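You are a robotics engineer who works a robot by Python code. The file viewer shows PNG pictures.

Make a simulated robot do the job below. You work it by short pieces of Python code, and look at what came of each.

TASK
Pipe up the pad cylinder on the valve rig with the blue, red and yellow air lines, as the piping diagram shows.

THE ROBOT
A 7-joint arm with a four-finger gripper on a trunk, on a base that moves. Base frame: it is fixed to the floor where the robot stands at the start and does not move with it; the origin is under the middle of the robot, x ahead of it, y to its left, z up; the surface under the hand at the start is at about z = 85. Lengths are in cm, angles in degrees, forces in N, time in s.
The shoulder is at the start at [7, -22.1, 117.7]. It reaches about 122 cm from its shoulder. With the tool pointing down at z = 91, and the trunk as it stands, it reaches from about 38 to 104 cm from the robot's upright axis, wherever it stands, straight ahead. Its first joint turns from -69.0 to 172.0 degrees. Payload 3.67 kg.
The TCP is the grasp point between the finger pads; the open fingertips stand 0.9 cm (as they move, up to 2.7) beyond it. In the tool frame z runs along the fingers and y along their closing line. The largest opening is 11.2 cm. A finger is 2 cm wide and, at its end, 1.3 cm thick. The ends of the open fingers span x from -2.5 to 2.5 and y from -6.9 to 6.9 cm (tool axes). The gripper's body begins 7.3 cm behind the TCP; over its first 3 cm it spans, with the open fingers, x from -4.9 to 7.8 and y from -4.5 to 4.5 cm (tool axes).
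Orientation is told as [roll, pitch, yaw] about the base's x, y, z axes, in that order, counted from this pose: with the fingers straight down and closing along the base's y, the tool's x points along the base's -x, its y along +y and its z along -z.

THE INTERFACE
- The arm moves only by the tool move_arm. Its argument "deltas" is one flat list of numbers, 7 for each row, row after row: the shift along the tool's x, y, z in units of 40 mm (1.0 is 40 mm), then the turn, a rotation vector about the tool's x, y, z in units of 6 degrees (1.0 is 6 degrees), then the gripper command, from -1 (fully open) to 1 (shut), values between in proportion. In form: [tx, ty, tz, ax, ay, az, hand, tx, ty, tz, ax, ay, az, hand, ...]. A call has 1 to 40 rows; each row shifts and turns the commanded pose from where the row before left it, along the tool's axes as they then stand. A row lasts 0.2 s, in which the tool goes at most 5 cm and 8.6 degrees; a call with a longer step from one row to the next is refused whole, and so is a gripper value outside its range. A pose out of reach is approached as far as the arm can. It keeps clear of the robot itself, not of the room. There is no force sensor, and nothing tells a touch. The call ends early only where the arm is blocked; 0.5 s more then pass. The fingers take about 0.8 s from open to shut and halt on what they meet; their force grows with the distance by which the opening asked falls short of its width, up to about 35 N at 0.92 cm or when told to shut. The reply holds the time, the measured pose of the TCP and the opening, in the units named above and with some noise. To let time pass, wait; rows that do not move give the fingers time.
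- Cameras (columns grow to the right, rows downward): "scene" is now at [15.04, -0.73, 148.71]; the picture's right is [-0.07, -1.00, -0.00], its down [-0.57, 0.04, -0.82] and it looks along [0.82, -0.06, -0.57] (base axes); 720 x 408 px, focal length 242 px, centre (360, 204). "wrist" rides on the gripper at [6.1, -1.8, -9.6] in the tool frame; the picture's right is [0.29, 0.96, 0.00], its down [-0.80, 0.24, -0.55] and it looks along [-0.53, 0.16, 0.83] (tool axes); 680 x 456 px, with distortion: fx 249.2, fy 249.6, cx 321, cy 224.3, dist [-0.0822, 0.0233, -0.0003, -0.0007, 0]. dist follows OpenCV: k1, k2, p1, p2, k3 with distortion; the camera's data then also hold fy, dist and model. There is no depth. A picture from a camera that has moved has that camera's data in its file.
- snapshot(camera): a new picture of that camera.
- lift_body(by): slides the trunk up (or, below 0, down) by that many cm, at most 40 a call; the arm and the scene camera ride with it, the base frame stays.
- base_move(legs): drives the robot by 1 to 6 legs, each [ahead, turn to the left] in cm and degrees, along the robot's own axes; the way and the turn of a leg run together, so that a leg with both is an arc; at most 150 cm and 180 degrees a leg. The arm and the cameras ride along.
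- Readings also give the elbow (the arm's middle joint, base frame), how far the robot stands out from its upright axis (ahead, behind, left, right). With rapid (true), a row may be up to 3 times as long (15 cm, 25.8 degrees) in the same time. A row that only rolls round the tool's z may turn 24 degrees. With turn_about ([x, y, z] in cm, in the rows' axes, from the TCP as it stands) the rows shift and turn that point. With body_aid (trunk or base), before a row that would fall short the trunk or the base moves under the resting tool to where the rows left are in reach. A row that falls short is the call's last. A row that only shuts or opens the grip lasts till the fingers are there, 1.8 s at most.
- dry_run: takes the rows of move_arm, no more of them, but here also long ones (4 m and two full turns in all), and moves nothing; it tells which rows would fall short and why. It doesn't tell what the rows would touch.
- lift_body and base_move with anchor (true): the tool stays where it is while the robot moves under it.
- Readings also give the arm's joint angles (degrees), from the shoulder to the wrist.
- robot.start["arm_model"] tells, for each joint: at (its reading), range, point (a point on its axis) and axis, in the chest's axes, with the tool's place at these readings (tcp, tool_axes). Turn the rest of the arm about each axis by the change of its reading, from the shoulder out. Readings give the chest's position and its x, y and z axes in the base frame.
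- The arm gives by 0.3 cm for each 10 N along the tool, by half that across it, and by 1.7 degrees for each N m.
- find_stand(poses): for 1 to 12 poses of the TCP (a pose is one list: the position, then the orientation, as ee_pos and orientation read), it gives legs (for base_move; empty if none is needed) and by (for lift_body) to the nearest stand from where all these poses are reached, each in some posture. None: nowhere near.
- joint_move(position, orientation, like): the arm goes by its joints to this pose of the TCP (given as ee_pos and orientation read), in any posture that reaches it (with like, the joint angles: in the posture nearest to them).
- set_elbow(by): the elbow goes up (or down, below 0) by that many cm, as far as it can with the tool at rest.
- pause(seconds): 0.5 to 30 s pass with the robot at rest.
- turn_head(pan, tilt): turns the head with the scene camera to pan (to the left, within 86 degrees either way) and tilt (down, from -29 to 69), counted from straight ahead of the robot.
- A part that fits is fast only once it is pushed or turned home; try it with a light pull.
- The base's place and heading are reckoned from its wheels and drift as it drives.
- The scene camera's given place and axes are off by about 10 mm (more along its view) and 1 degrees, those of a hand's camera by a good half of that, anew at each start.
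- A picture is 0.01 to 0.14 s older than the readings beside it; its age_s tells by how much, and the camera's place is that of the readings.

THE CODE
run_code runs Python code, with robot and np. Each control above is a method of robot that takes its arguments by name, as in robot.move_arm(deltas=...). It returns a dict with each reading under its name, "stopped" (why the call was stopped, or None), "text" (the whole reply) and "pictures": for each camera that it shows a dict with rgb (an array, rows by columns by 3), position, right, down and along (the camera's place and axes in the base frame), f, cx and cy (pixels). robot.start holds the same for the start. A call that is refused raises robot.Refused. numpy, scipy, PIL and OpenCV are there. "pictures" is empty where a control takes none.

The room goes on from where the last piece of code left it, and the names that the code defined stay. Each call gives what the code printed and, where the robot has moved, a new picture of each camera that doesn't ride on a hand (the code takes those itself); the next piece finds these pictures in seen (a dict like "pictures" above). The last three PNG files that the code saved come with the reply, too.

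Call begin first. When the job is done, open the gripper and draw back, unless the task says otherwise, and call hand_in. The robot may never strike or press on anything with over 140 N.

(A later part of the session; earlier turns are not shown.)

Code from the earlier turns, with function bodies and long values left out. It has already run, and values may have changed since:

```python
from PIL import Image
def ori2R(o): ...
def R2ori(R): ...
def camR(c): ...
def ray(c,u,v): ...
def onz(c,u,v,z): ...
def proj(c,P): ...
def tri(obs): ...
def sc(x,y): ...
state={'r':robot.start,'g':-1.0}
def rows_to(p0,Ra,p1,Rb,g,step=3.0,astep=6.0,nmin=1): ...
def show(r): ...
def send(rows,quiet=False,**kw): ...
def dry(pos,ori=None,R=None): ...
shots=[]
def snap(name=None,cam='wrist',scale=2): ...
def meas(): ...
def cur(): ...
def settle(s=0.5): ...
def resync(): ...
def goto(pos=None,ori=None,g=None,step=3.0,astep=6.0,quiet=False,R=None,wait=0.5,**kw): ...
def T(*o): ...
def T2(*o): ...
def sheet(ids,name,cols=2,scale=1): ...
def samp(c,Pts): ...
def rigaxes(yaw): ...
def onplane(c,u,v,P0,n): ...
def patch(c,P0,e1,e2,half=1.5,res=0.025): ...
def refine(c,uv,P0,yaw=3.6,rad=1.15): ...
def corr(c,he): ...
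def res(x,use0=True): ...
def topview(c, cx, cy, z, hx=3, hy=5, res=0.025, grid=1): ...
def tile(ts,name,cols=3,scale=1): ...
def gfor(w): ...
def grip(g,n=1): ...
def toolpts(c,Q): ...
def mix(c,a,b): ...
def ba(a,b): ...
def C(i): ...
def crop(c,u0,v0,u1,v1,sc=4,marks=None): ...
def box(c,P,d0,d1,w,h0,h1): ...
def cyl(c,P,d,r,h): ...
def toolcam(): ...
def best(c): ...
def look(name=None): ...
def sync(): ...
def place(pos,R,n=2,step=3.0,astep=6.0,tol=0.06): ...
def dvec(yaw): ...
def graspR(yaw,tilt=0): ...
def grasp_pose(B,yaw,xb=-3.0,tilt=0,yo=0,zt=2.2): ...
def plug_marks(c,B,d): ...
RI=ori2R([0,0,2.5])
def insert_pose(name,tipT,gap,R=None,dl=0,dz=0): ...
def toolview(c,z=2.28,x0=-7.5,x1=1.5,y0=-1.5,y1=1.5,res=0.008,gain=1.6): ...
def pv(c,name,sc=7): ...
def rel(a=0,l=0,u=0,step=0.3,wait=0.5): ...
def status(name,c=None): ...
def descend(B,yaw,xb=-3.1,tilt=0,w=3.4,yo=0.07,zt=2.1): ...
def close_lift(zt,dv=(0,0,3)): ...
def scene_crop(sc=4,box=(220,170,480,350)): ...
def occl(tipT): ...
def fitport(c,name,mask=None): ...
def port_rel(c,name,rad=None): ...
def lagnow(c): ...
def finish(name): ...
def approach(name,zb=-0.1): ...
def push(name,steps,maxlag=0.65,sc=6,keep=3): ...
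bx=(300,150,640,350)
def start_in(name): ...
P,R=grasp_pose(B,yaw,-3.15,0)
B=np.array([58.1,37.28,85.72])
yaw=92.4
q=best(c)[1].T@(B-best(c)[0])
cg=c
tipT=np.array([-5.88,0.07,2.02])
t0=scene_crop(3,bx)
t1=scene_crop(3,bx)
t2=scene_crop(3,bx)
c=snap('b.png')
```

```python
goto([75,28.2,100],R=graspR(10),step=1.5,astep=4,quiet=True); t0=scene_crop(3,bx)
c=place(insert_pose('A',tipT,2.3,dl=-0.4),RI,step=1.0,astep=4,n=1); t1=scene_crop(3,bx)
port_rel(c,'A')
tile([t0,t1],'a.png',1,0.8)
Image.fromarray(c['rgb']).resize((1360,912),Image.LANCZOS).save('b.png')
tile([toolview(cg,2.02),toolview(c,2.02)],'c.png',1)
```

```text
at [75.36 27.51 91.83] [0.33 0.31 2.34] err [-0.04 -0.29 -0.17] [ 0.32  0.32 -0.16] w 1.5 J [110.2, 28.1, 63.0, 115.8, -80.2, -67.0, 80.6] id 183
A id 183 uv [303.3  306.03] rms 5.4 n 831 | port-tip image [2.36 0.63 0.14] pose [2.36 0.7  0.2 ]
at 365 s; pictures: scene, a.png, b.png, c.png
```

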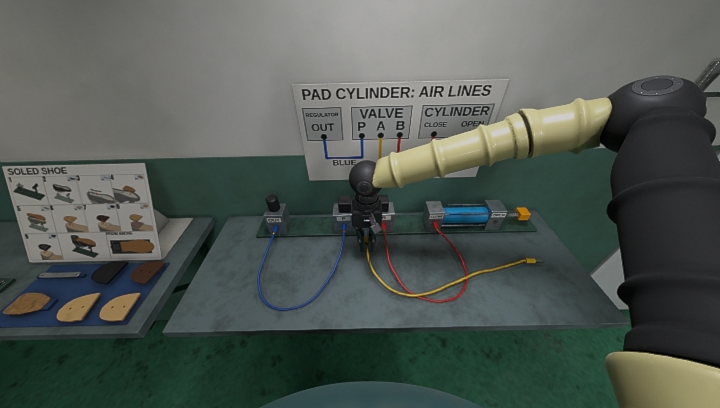

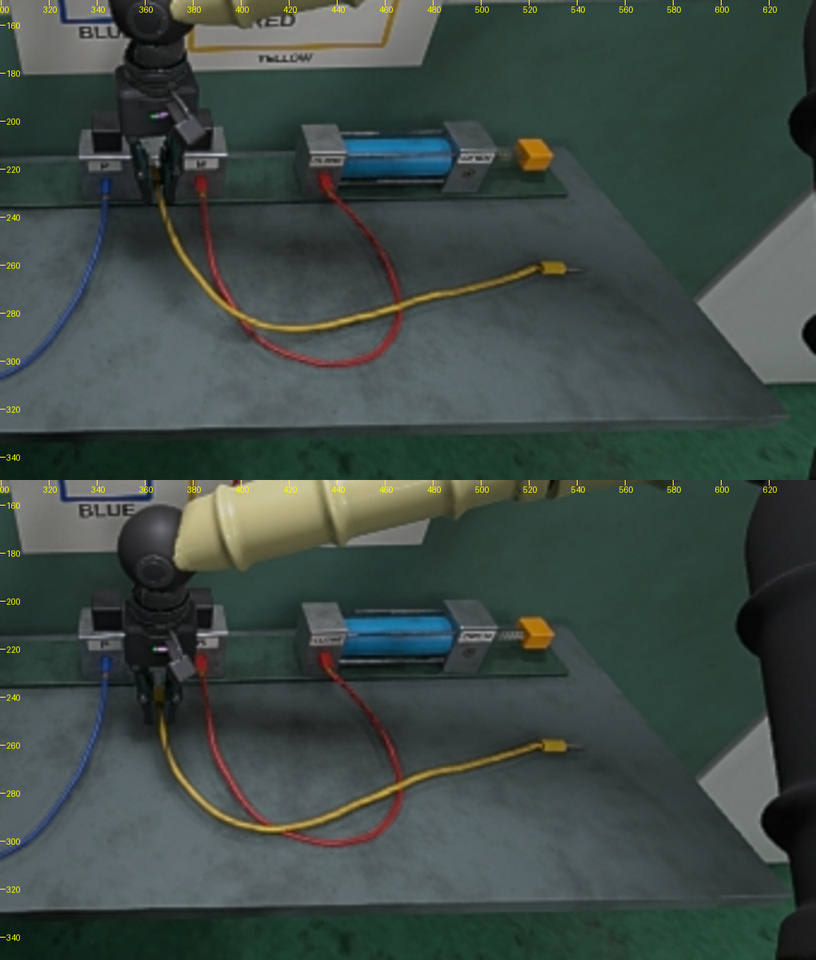

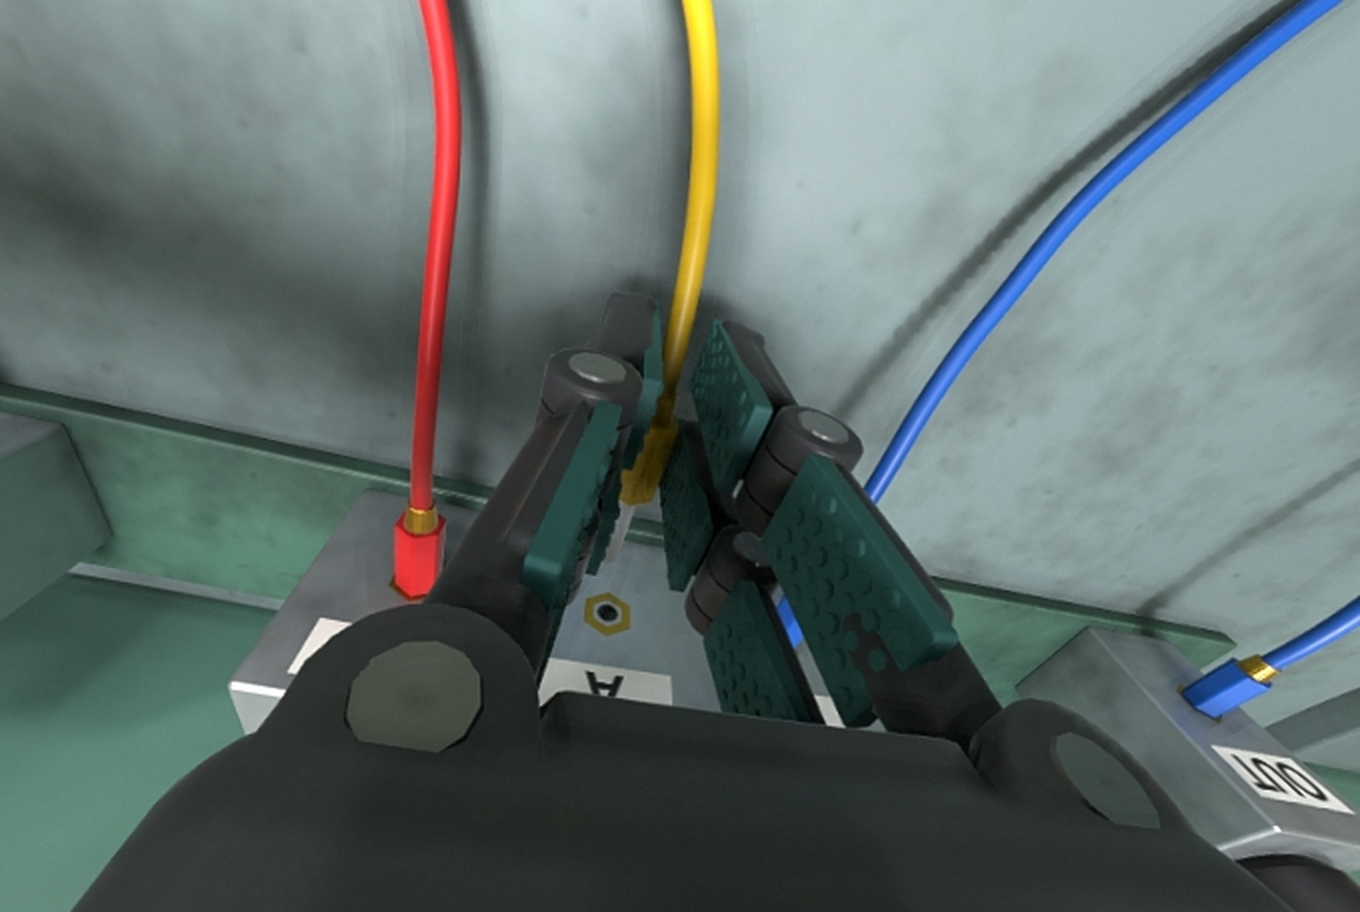

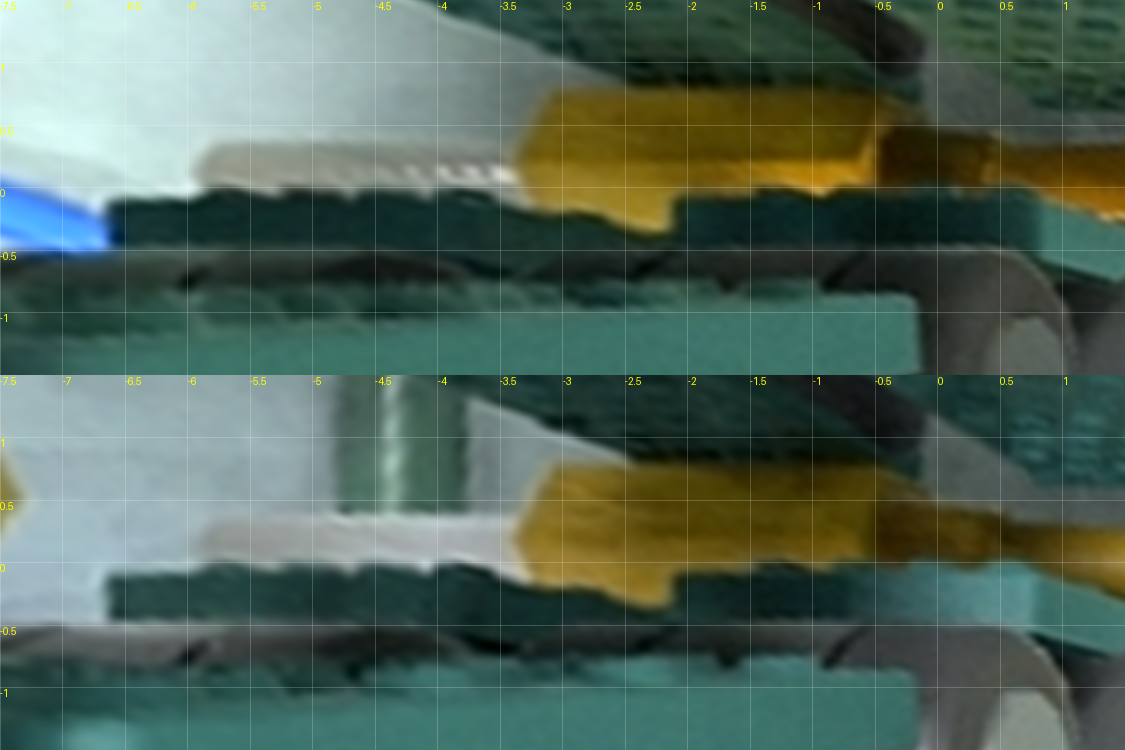

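```python
goto(cur()[0],R=RI,quiet=True)
start_in('A')
```

```text
A id 185 uv [302.31 304.26] rms 8.9 n 781 | port-tip image [2.26 0.53 0.1 ] pose [2.26 0.53 0.1 ]
A id 186 uv [298.48 293.96] rms 6.2 n 537 | port-tip image [ 1.5   0.07 -0.09] pose [1.5  0.04 0.01]
A id 187 uv [299.58 287.77] rms 6.2 n 397 | port-tip image [ 0.96  0.01 -0.18] pose [ 0.96 -0.13 -0.03]
A id 188 uv [302.18 279.67] rms 5.5 n 317 | port-tip image [ 0.15  0.   -0.19] pose [ 0.15 -0.02 -0.1 ]
id 190 port-tip [-0.21 -0.08  0.03] meas-cmd [0.14 0.19 0.02] rot [-0.13 -0.18 -0.18] w 1.48
A id 190 uv [302.99 276.96] rms 5.6 n 291 | port-tip image [-0.21 -0.02 -0.08] pose [-0.21 -0.08  0.03]
    depth 0.21 lag 0.04
id 191 port-tip [-0.6  -0.02 -0.04] meas-cmd [0.12 0.15 0.08] rot [-0.2  -0.32 -0.28] w 1.48
A id 191 uv [304.35 273.34] rms 6.4 n 261 | port-tip image [-0.6  -0.02 -0.04] pose [-0.6  -0.02 -0.04]
    depth 0.60 lag 0.06
id 192 port-tip [-0.86  0.04 -0.01] meas-cmd [-0.01  0.1   0.05] rot [-0.21 -0.32 -0.31] w 1.48
A id 192 uv [305.64 269.52] rms 5.6 n 275 | port-tip image [-0.86 -0.01 -0.13] pose [-0.86  0.04 -0.01]
    depth 0.86 lag 0.20
at 375 s; pictures: scene, b.png, a.png
```

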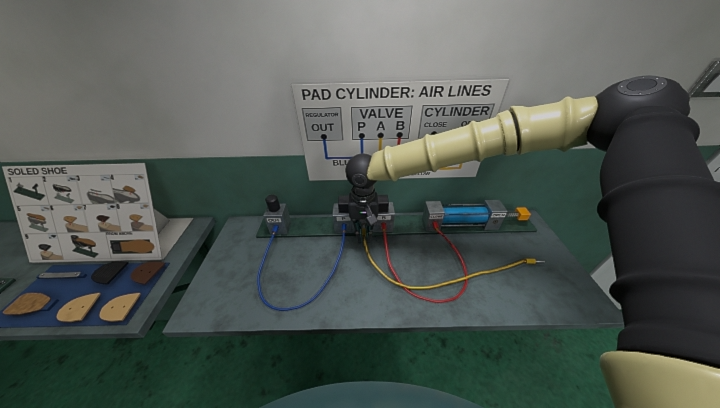

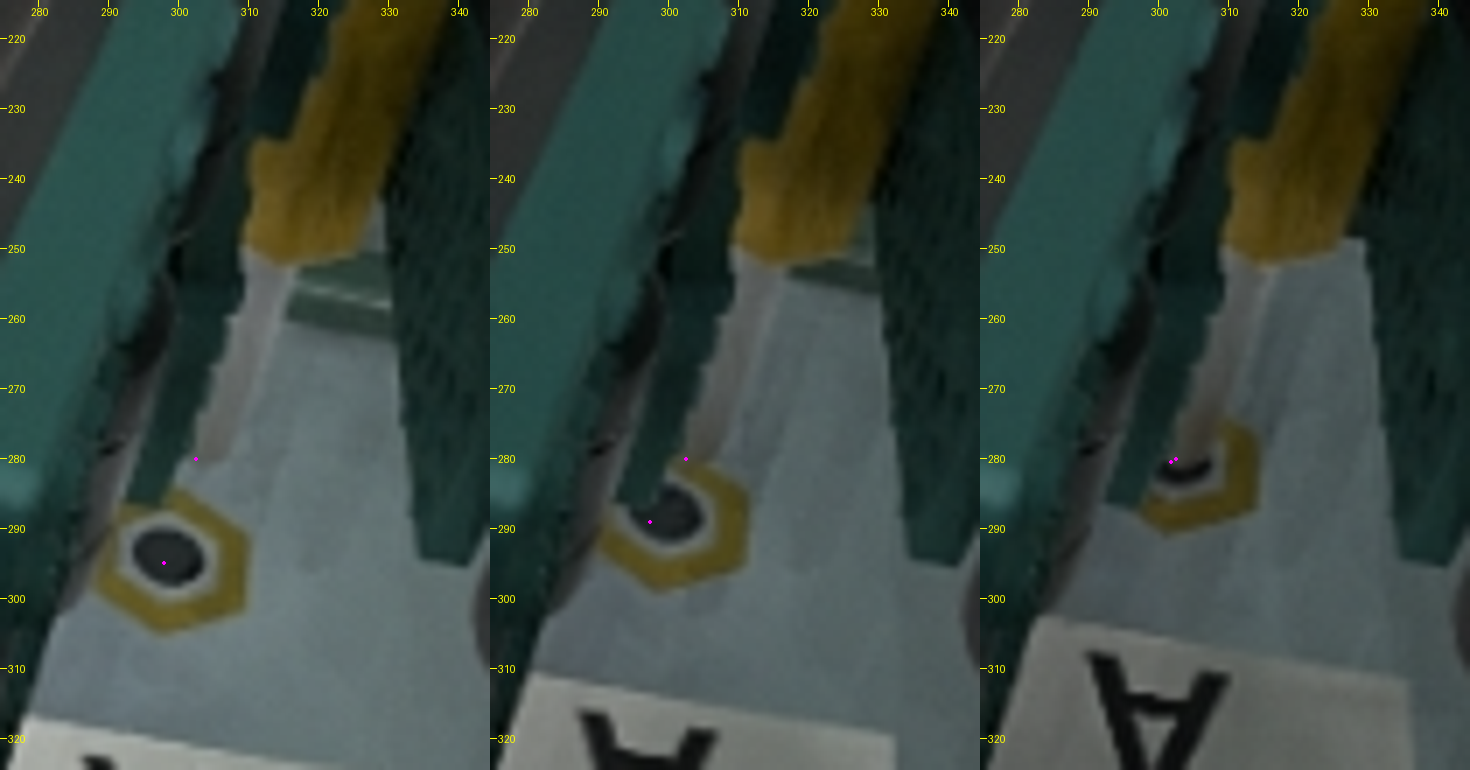

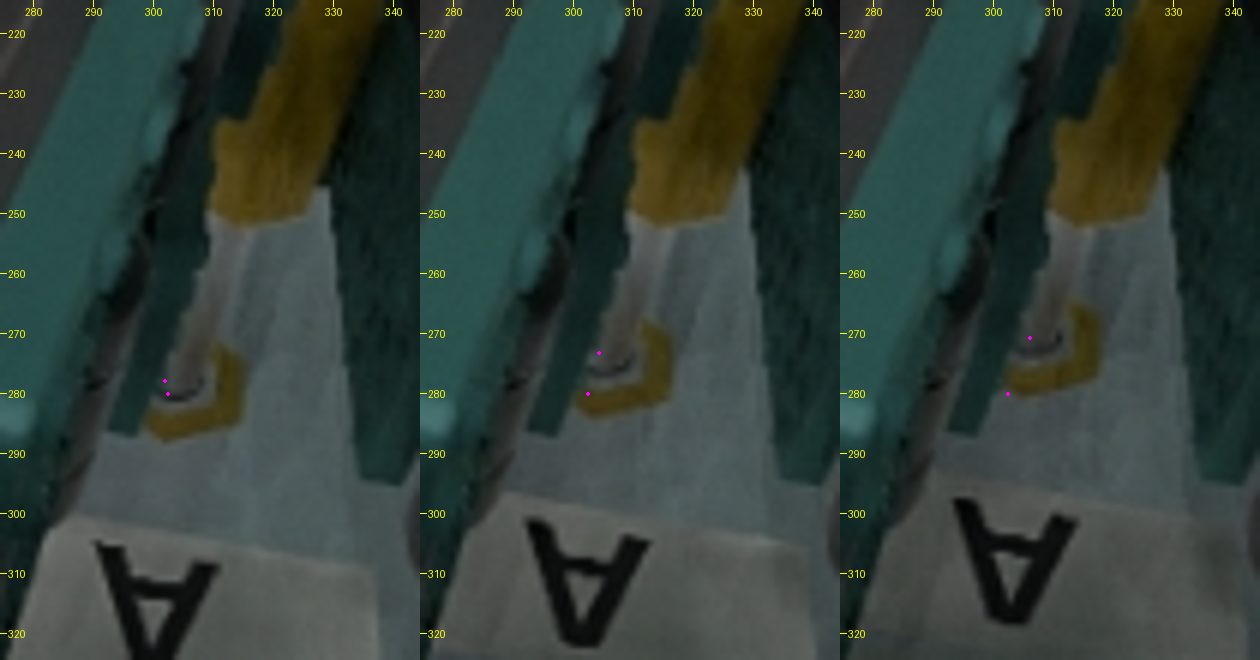

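```python
state['lag0']=0.13
push('A',[0.5,0.5,0.5,0.4,0.3,0.25,0.15,0.15,0.15],0.62)
```

```text
id 193 port-tip [-1.4  -0.05  0.  ] meas-cmd [0.03 0.15 0.05] rot [-0.08 -0.1   0.04] w 1.48
    depth 1.40 lag 0.10
id 194 port-tip [-1.8  -0.05  0.01] meas-cmd [-0.07  0.17  0.07] rot [-0.24  0.03 -0.16] w 1.48
    depth 1.80 lag 0.20
id 195 port-tip [-2.19 -0.14 -0.08] meas-cmd [-0.17  0.24  0.17] rot [-0.13  0.16 -0.  ] w 1.48
    depth 2.19 lag 0.30
id 196 port-tip [-2.56 -0.    0.01] meas-cmd [-0.2   0.1   0.08] rot [-0.15  0.24  0.05] w 1.48
    depth 2.56 lag 0.33
id 197 port-tip [-2.89 -0.16 -0.12] meas-cmd [-0.17  0.27  0.19] rot [-0.15  0.03 -0.08] w 1.48
    depth 2.89 lag 0.30
id 198 port-tip [-2.92  0.06 -0.1 ] meas-cmd [-0.38  0.05  0.19] rot [-0.23  0.23  0.01] w 1.48
    depth 2.92 lag 0.51
id 199 port-tip [-2.92  0.05 -0.09] meas-cmd [-0.54  0.05  0.19] rot [-0.24  0.27  0.01] w 1.48
    depth 2.92 lag 0.67
at 386 s; pictures: scene, a.png
```

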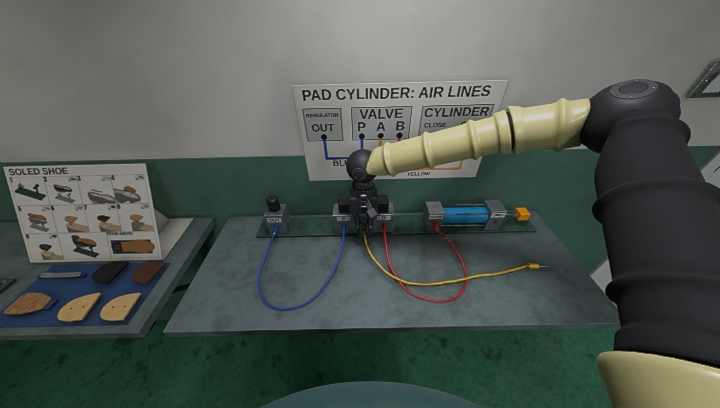

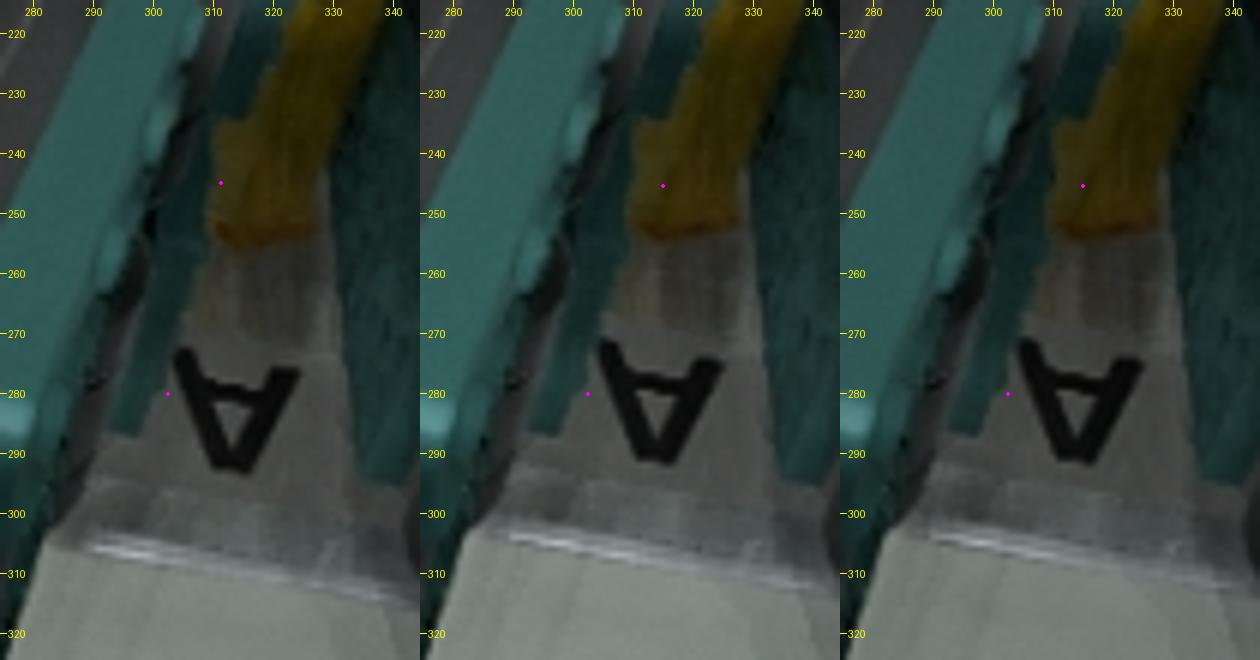

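```python
finish('A')
goto([72,0,102],R=graspR(-30),g=gfor(6),wait=0,quiet=True)
goto([71,-19,96],R=graspR(-85)); c=snap('b.png')
```

```text
id 200 port-tip [-2.92  0.05 -0.09] meas-cmd [-0.54  0.05  0.19] rot [-0.24  0.27  0.01] w 1.48
id 201 port-tip [-2.95  0.02 -0.08] meas-cmd [0.41 0.09 0.12] rot [-0.01 -0.32 -0.1 ] w 1.48
   pull lag -0.28145984068733637
id 202 port-tip [-2.96 -0.03 -0.04] meas-cmd [-0.33  0.13  0.15] rot [-0.19  0.35 -0.03] w 1.48
   push lag 0.4570940753517983
grip 0.375 -> 3.43
t 401.0 pos [71.18, -18.95, 96.12] ori [0.1, 0.1, -85.0] w 6.06 J [129.5, 81.1, 48.5, 121.6, -86.4, -85.1, 124.6] stop None
   err [0.18 0.05 0.12] [ 0.11 -0.09 -0.  ]
at 401 s; pictures: scene, a.png, b.png
```

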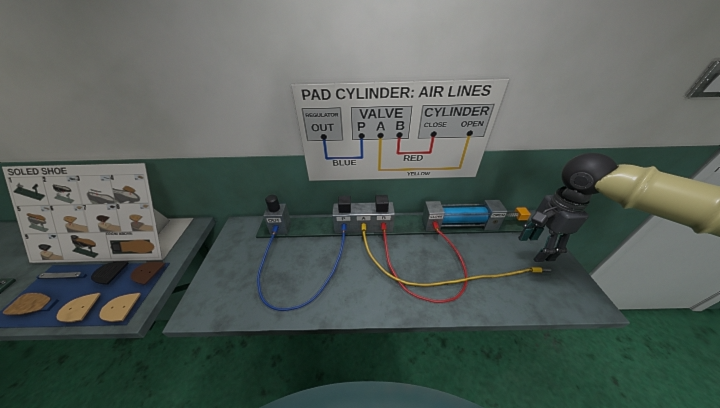

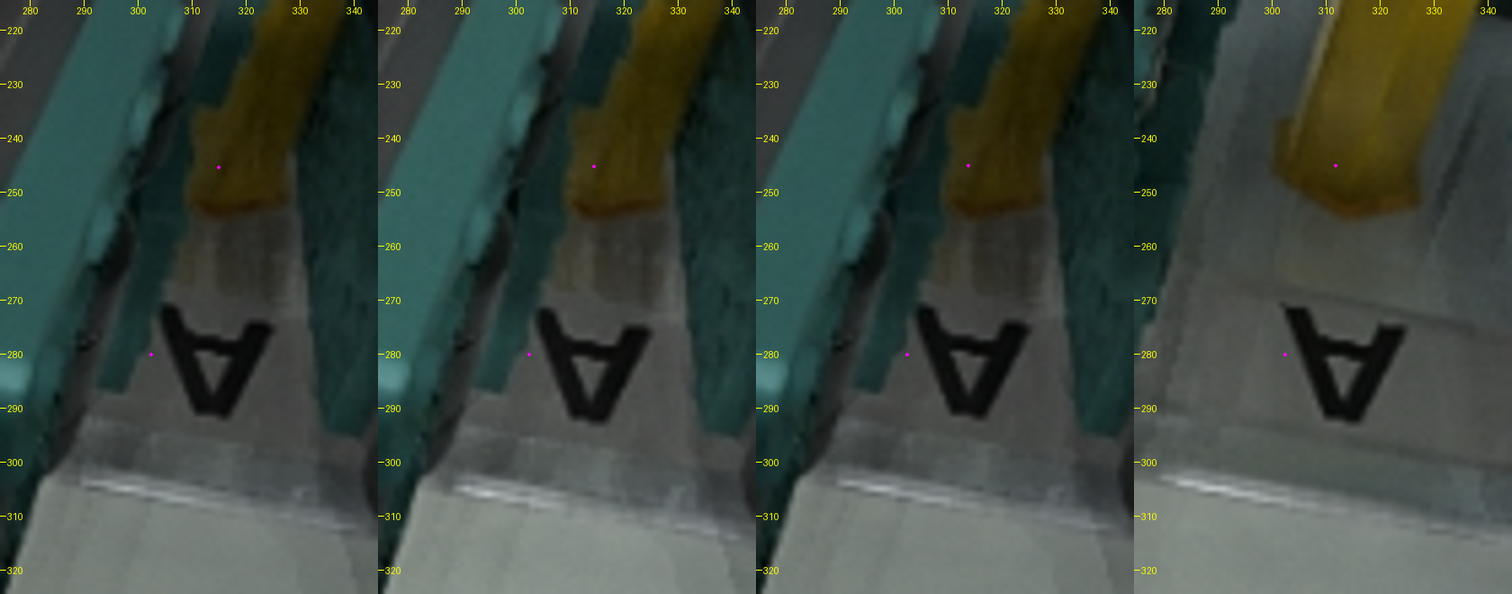

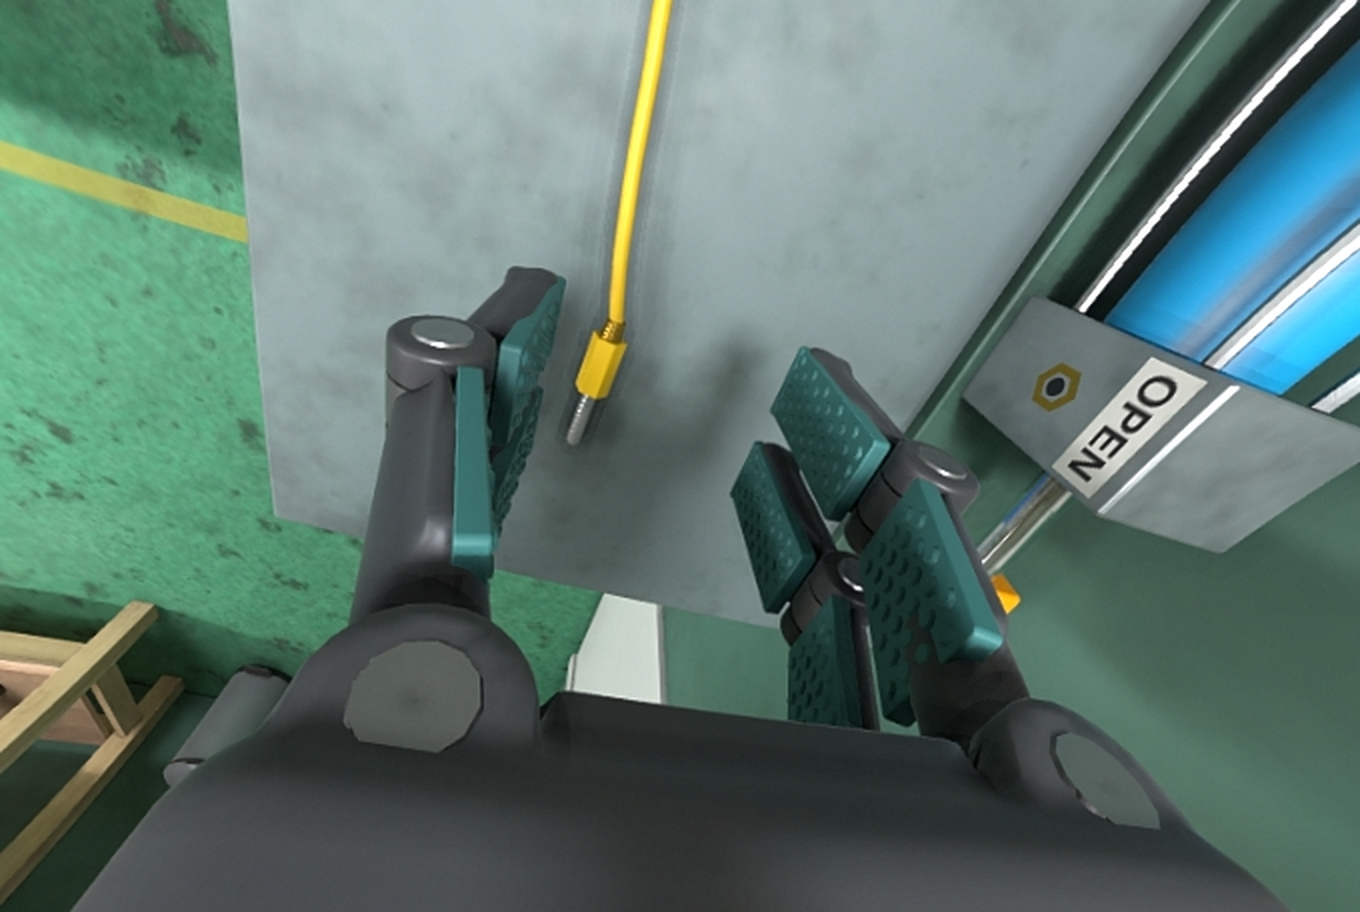

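```python
c=shots[-1]
a=onz(C(c),616/2,321/2,85.72);b=onz(C(c),572/2,445/2,85.72); yaw=np.degrees(np.arctan2(*(b-a)[[1,0]])); print(a,b,yaw,np.linalg.norm(b-a))
B=b-2.87*dvec(yaw)
P,R=grasp_pose(B,yaw,-3.15,0)
sync()
c=place(P+[0,0,4.5],R,n=1)
tile([topview(C(c),B[0],B[1],85.72,3,6,0.012)],'a.png',1)
```

```text
[ 70.14 -19.87  85.72] [ 70.21 -26.34  85.72] -89.42645368179673 6.468135898235677
at [ 70.12 -20.41  92.34] [ -0.15  -0.34 -89.26] err [-0.03 -0.09 -0.08] [-0.34  0.15  0.16] w 6.06 J [128.0, 83.3, 46.2, 122.1, -89.9, -83.1, 127.8] id 206
at 402 s; pictures: scene, a.png
```

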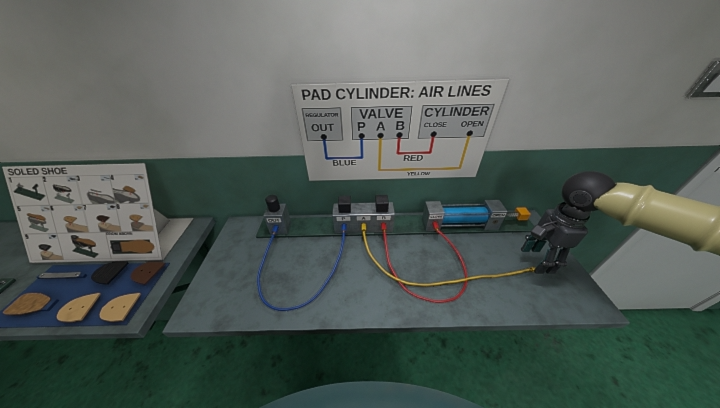

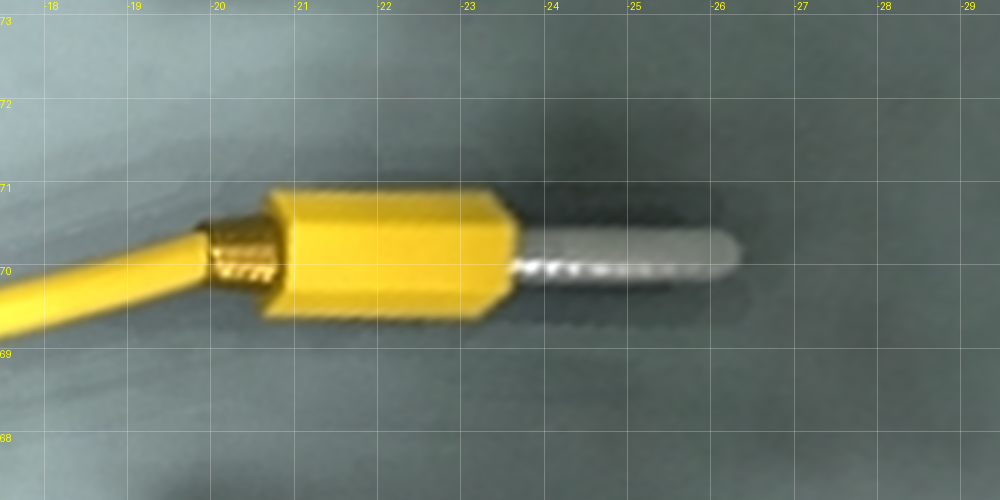

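```python
B=np.array([70.12,-23.5,85.72]); yaw=-90
c=descend(B,yaw,xb=-3.15,w=3.6)
q=best(c)[1].T@(B-best(c)[0]); print('plug in tool',q)
c=close_lift(q[2],(0,0.7,3)); cg=c
```

```text
grip 0.3571428571428571 -> 3.56
at [ 70.06 -20.2   90.02] [ -0.12   0.23 -90.09] err [0.01 0.15 0.2 ] [ 0.23  0.12 -0.09] w 3.51 J [126.5, 83.0, 44.7, 121.8, -91.0, -80.1, 128.7] id 207
at [ 70.04 -20.33  87.84] [  0.46  -0.19 -90.05] err [-0.01  0.02  0.02] [-0.19 -0.46 -0.05] w 3.51 J [125.2, 82.8, 43.4, 121.7, -93.0, -77.8, 129.1] id 208
plug in tool [-3.16  0.07  2.13]
grip 0.7857142857142857 -> 1.41
grip 1.0 -> 1.35
z at grasp 87.84225673091983 87.80153649089107
w 1.35
at 411 s; pictures: scene, a.png
```

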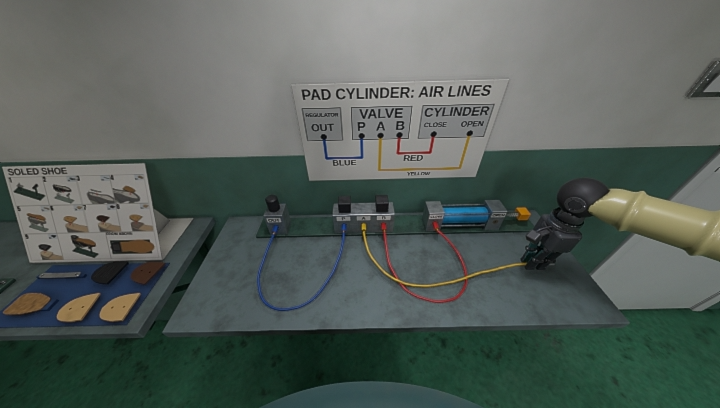

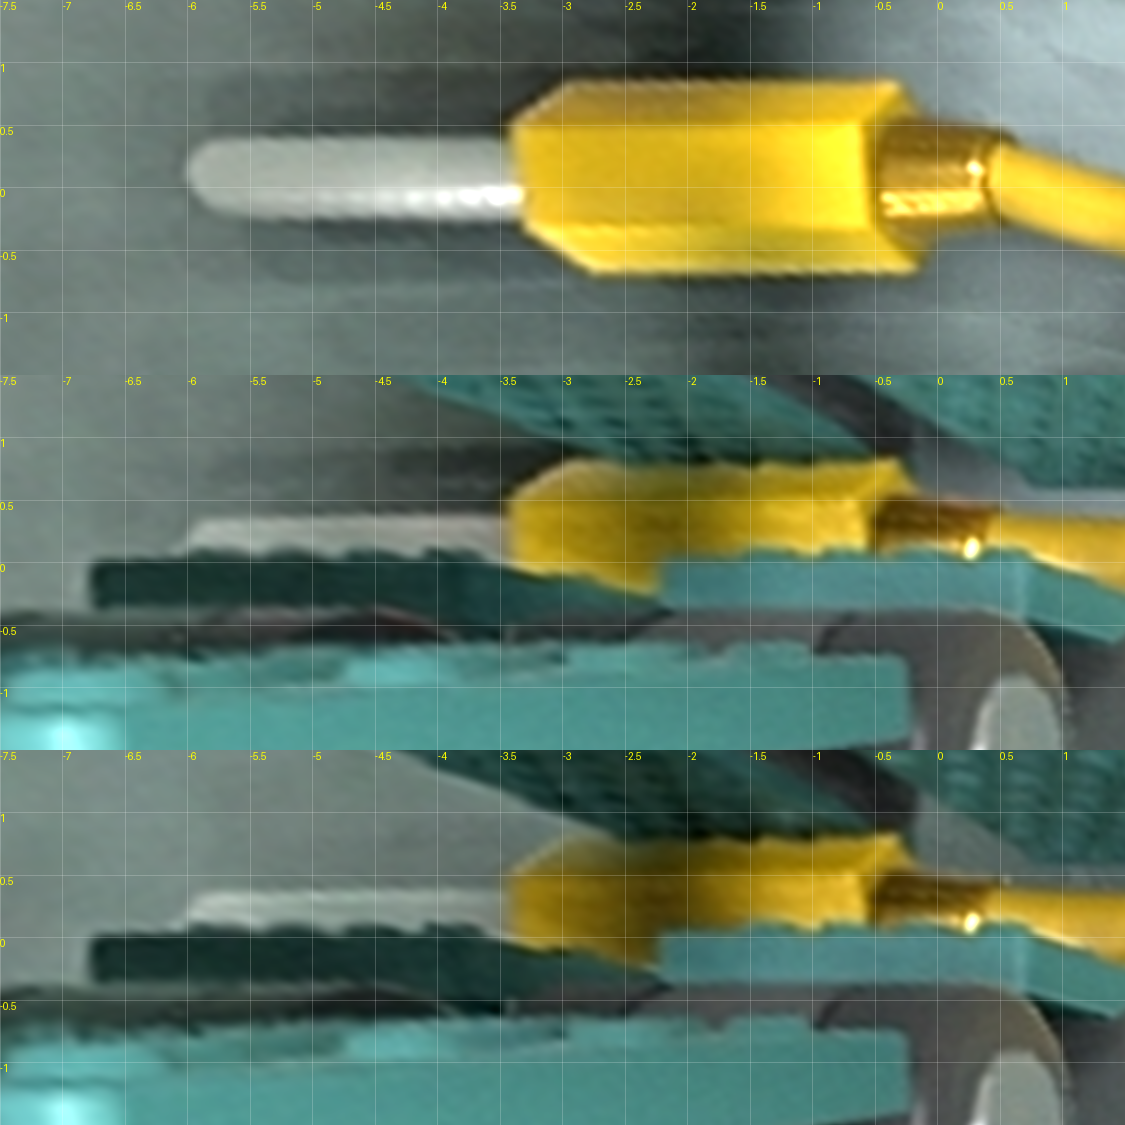

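```python
tipT=np.array([-5.96,0.06,2.07])
goto([72,-17,95],R=graspR(-60),step=1.5,astep=4,quiet=True,wait=0)
goto([75.5,-15.5,95],R=graspR(-10),step=1.5,astep=4,quiet=True); t0=scene_crop(3,bx)
c=place(insert_pose('OPEN',tipT,2.3,dl=-0.4),RI,step=1.0,astep=4,n=1); t1=scene_crop(3,bx)
port_rel(c,'OPEN')
tile([t0,t1],'a.png',1,0.8)
Image.fromarray(c['rgb']).resize((1360,912),Image.LANCZOS).save('b.png')
tile([toolview(cg,2.07),toolview(c,2.07)],'c.png',1)
```

```text
at [ 77.24 -15.54  91.96] [ 0.38 -0.05  2.35] err [-0.1   0.11 -0.09] [ 0.38 -0.03 -0.15] w 1.35 J [121.1, 71.4, 49.5, 115.2, -85.6, -76.0, 38.9] id 213
OPEN id 213 uv [299.58 303.29] rms 6.9 n 713 | port-tip image [ 2.4   0.38 -0.07] pose [2.4  0.28 0.09]
at 419 s; pictures: scene, a.png, b.png, c.png
```

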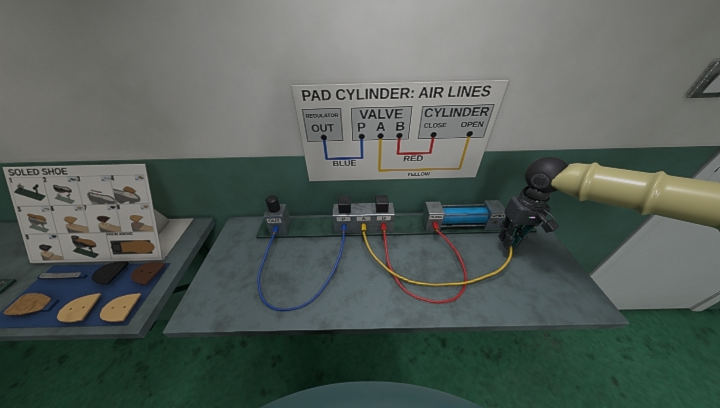

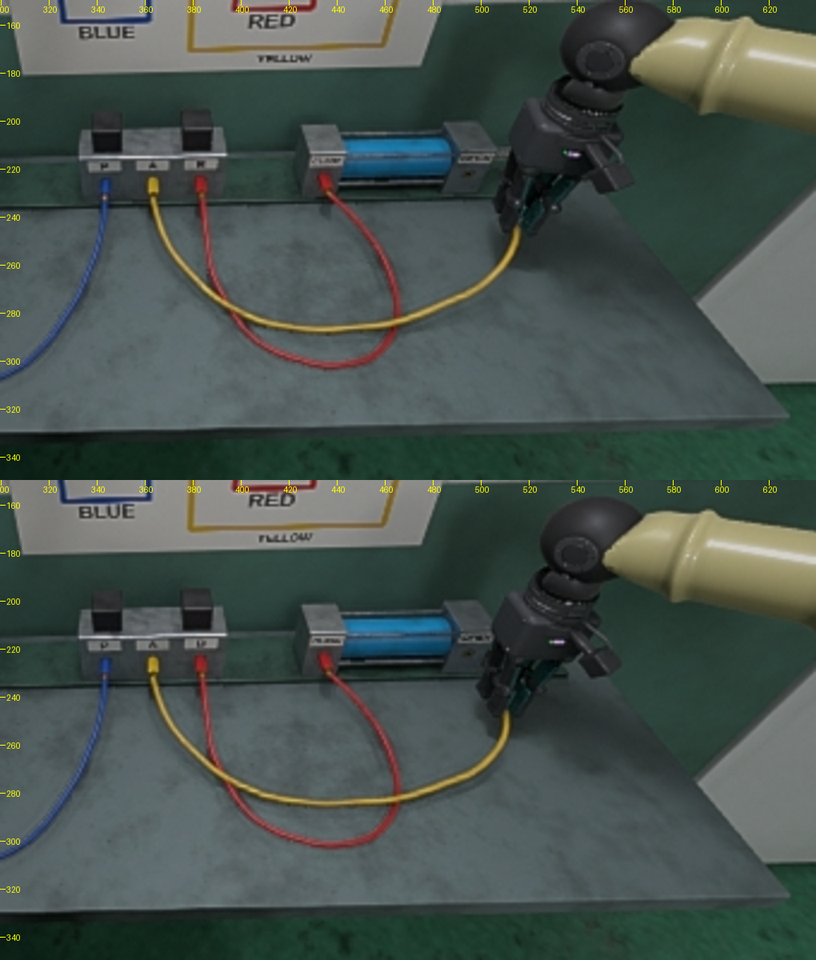

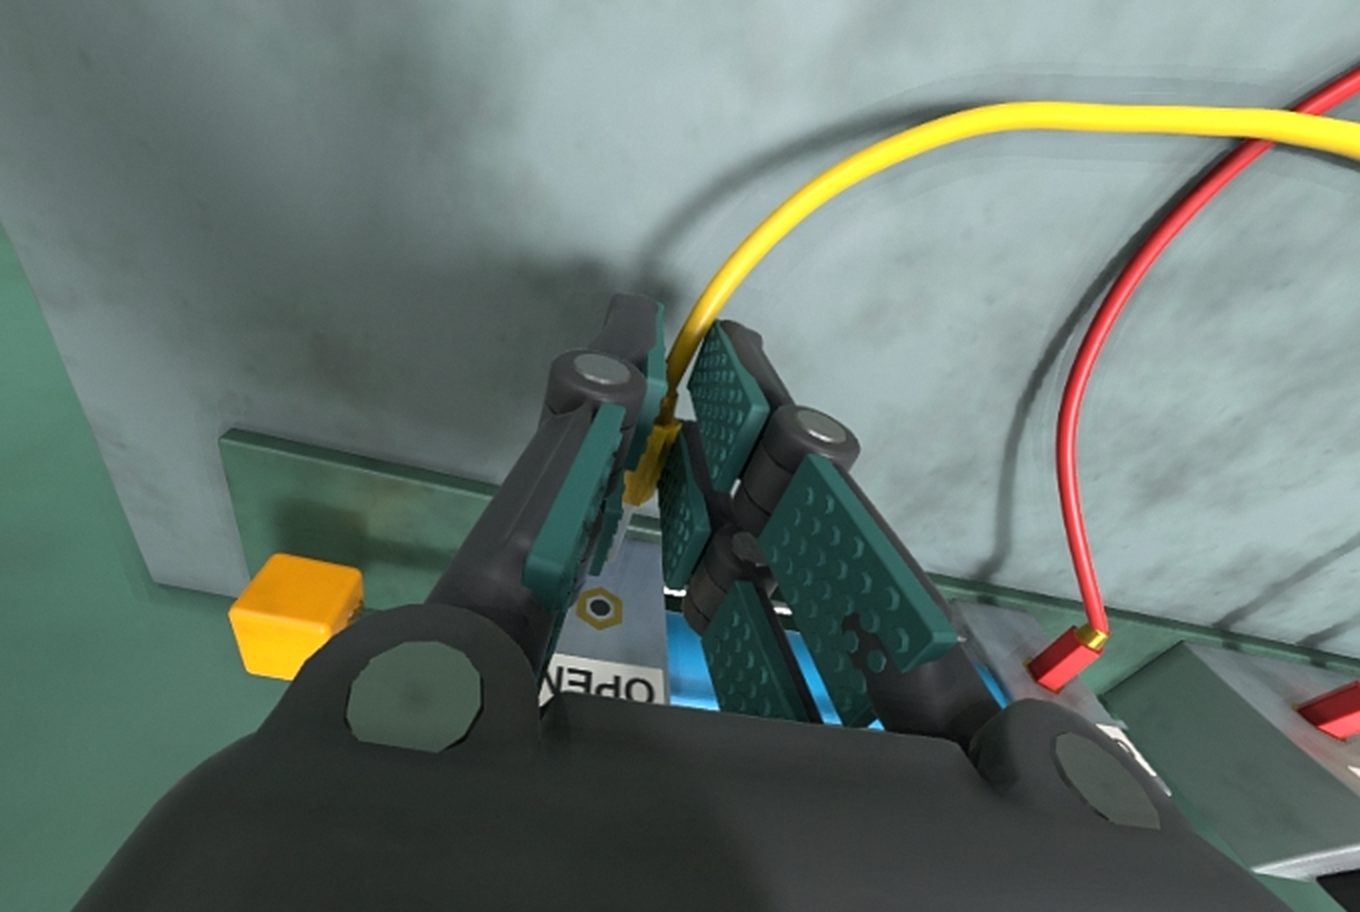

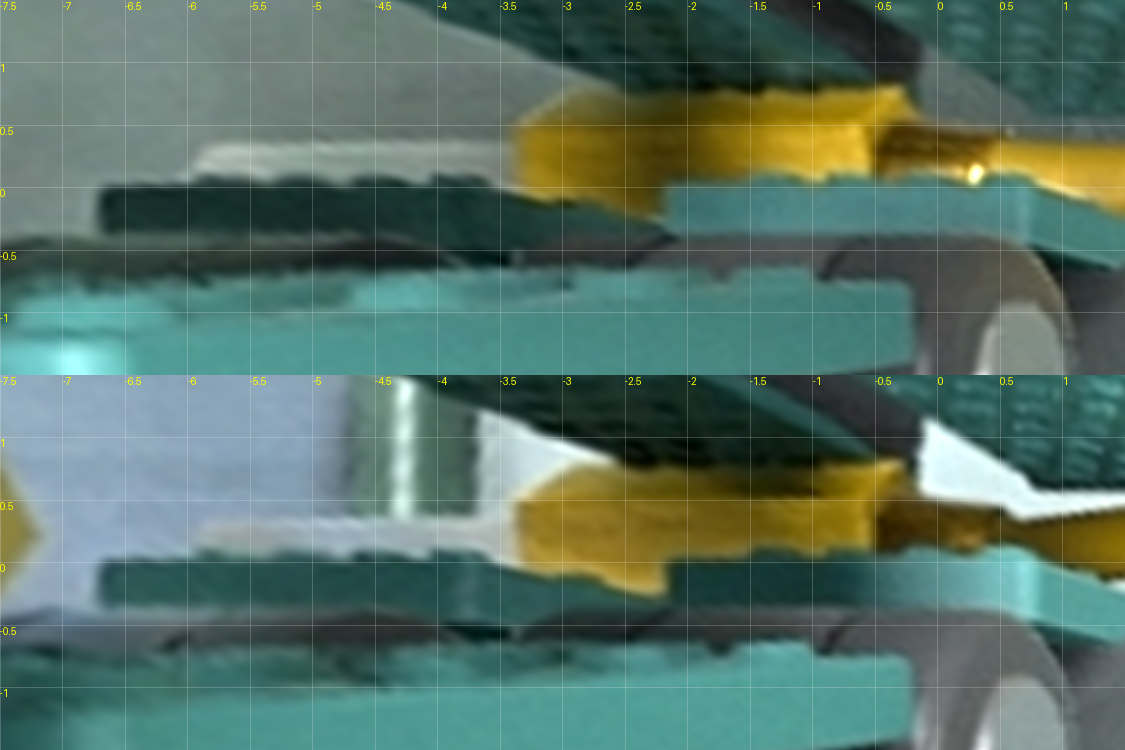

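```python
tipT=np.array([-5.96,0.05,2.07])
goto(cur()[0],R=RI,quiet=True)
start_in('OPEN')
```

```text
OPEN id 215 uv [299.71 304.19] rms 6.3 n 714 | port-tip image [2.32 0.4  0.05] pose [2.32 0.3  0.12]
OPEN id 216 uv [296.99 292.97] rms 8.1 n 435 | port-tip image [ 1.59  0.01 -0.28] pose [ 1.59 -0.06 -0.21]
OPEN id 217 uv [298.89 288.92] rms 8.3 n 454 | port-tip image [ 0.85 -0.01  0.  ] pose [0.85 0.01 0.1 ]
OPEN id 218 uv [301.27 283.19] rms 6.5 n 357 | port-tip image [ 0.34  0.03 -0.07] pose [ 0.34 -0.03  0.02]
id 220 port-tip [-0.16  0.05  0.14] meas-cmd [ 0.11 -0.18 -0.12] rot [-0.13  0.41  0.07] w 1.35
OPEN id 220 uv [303.31 278.87] rms 5.8 n 360 | port-tip image [-0.16  0.05  0.  ] pose [-0.16  0.05  0.14]
    depth 0.16 lag -0.11
id 221 port-tip [-0.34  0.01  0.06] meas-cmd [-0.11 -0.16 -0.04] rot [-0.13  0.45  0.22] w 1.35
OPEN id 221 uv [304.21 274.76] rms 4.7 n 303 | port-tip image [-0.34  0.06 -0.2 ] pose [-0.34  0.01  0.06]
    depth 0.34 lag 0.11
id 222 port-tip [-0.81  0.01 -0.08] meas-cmd [-0.05 -0.14  0.1 ] rot [-0.18  0.35 -0.01] w 1.35
OPEN id 222 uv [305.33 269.75] rms 5.1 n 244 | port-tip image [-0.81  0.02 -0.19] pose [-0.81  0.01 -0.08]
    depth 0.81 lag 0.05
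at 429 s; pictures: scene, b.png, a.png
```

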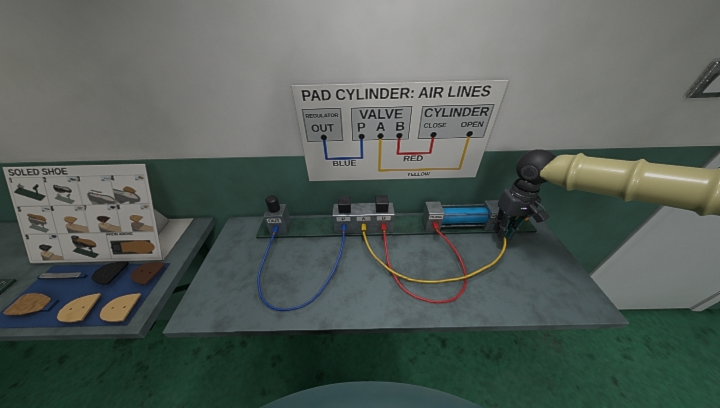

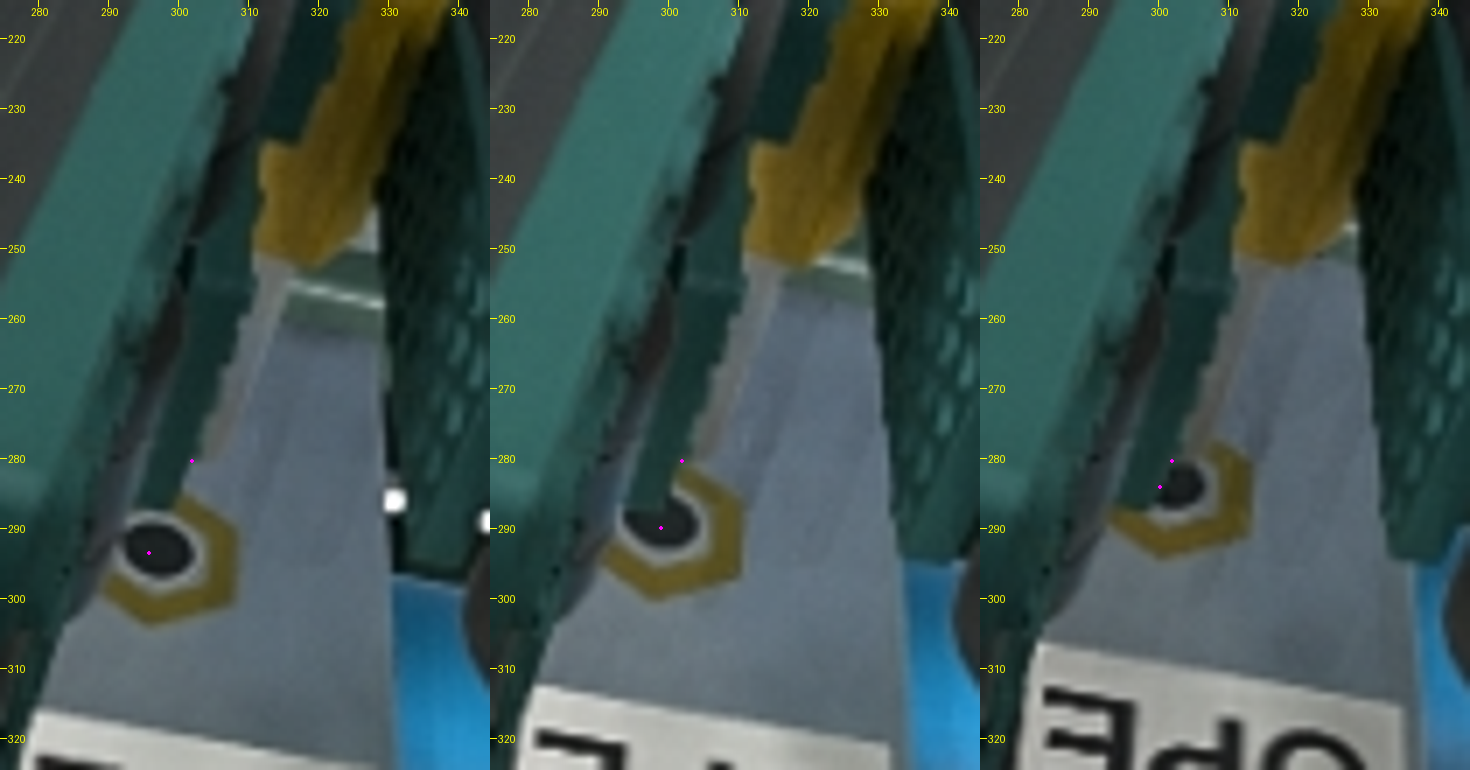

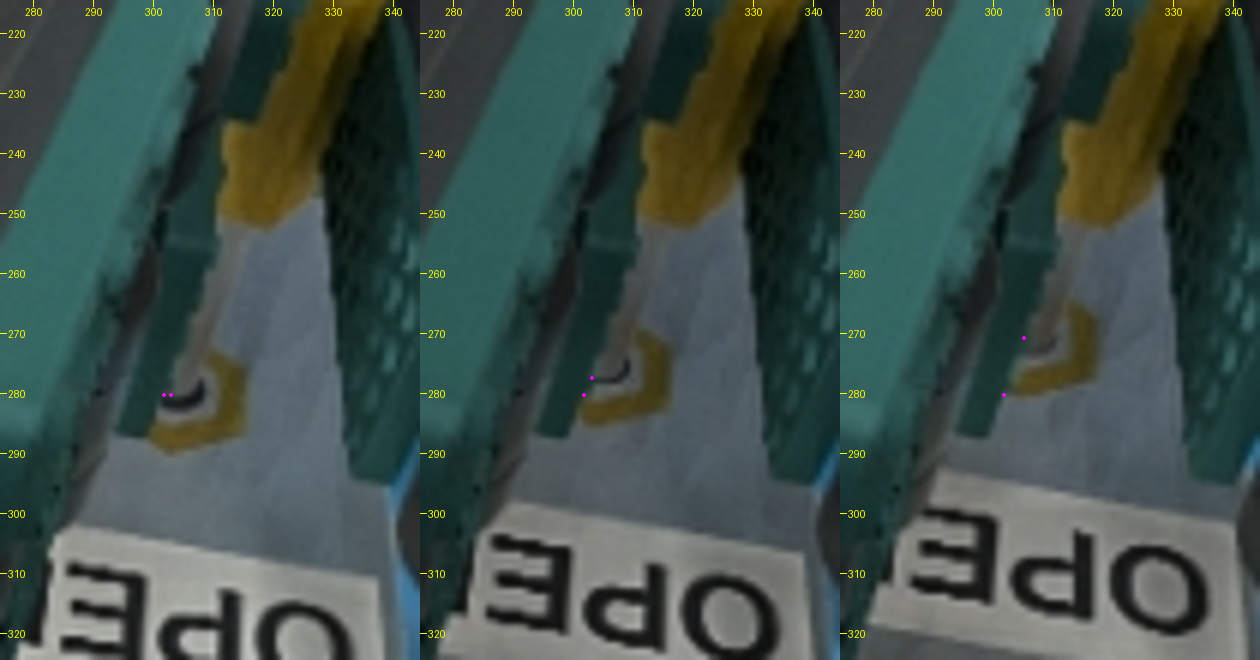

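```python
state['lag0']=-0.01
push('OPEN',[0.5,0.5,0.5,0.4,0.3,0.25,0.15,0.15,0.15],0.62)
```

```text
id 223 port-tip [-1.44 -0.03 -0.01] meas-cmd [ 0.09 -0.11  0.03] rot [-0.15  0.36  0.07] w 1.35
    depth 1.44 lag -0.10
id 224 port-tip [-1.83 -0.02  0.04] meas-cmd [-0.01 -0.11  0.01] rot [-0.29  0.64  0.13] w 1.35
    depth 1.83 lag 0.00
id 225 port-tip [-2.15 -0.04 -0.02] meas-cmd [-0.19 -0.09  0.07] rot [-0.21  0.62  0.04] w 1.35
    depth 2.15 lag 0.18
id 226 port-tip [-2.53 -0.02  0.03] meas-cmd [-0.21 -0.12  0.02] rot [-0.24  0.65  0.11] w 1.35
    depth 2.53 lag 0.20
id 227 port-tip [-2.77 -0.15  0.02] meas-cmd [-0.27  0.01  0.04] rot [-0.17  0.78  0.18] w 1.35
    depth 2.77 lag 0.26
id 228 port-tip [-3.01 -0.1  -0.04] meas-cmd [-0.28 -0.05  0.08] rot [-0.12  0.67  0.22] w 1.35
    depth 3.01 lag 0.27
id 229 port-tip [-3.05 -0.04 -0.08] meas-cmd [-0.39 -0.1   0.13] rot [-0.13  0.76  0.13] w 1.35
    depth 3.05 lag 0.38
id 230 port-tip [-3.02 -0.02 -0.  ] meas-cmd [-0.55 -0.11  0.09] rot [-0.18  1.05  0.03] w 1.35
    depth 3.02 lag 0.54
id 231 port-tip [-3.06 -0.01  0.07] meas-cmd [-0.66 -0.13  0.06] rot [-0.24  1.42  0.05] w 1.31
    depth 3.06 lag 0.65
at 441 s; pictures: scene, a.png
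```

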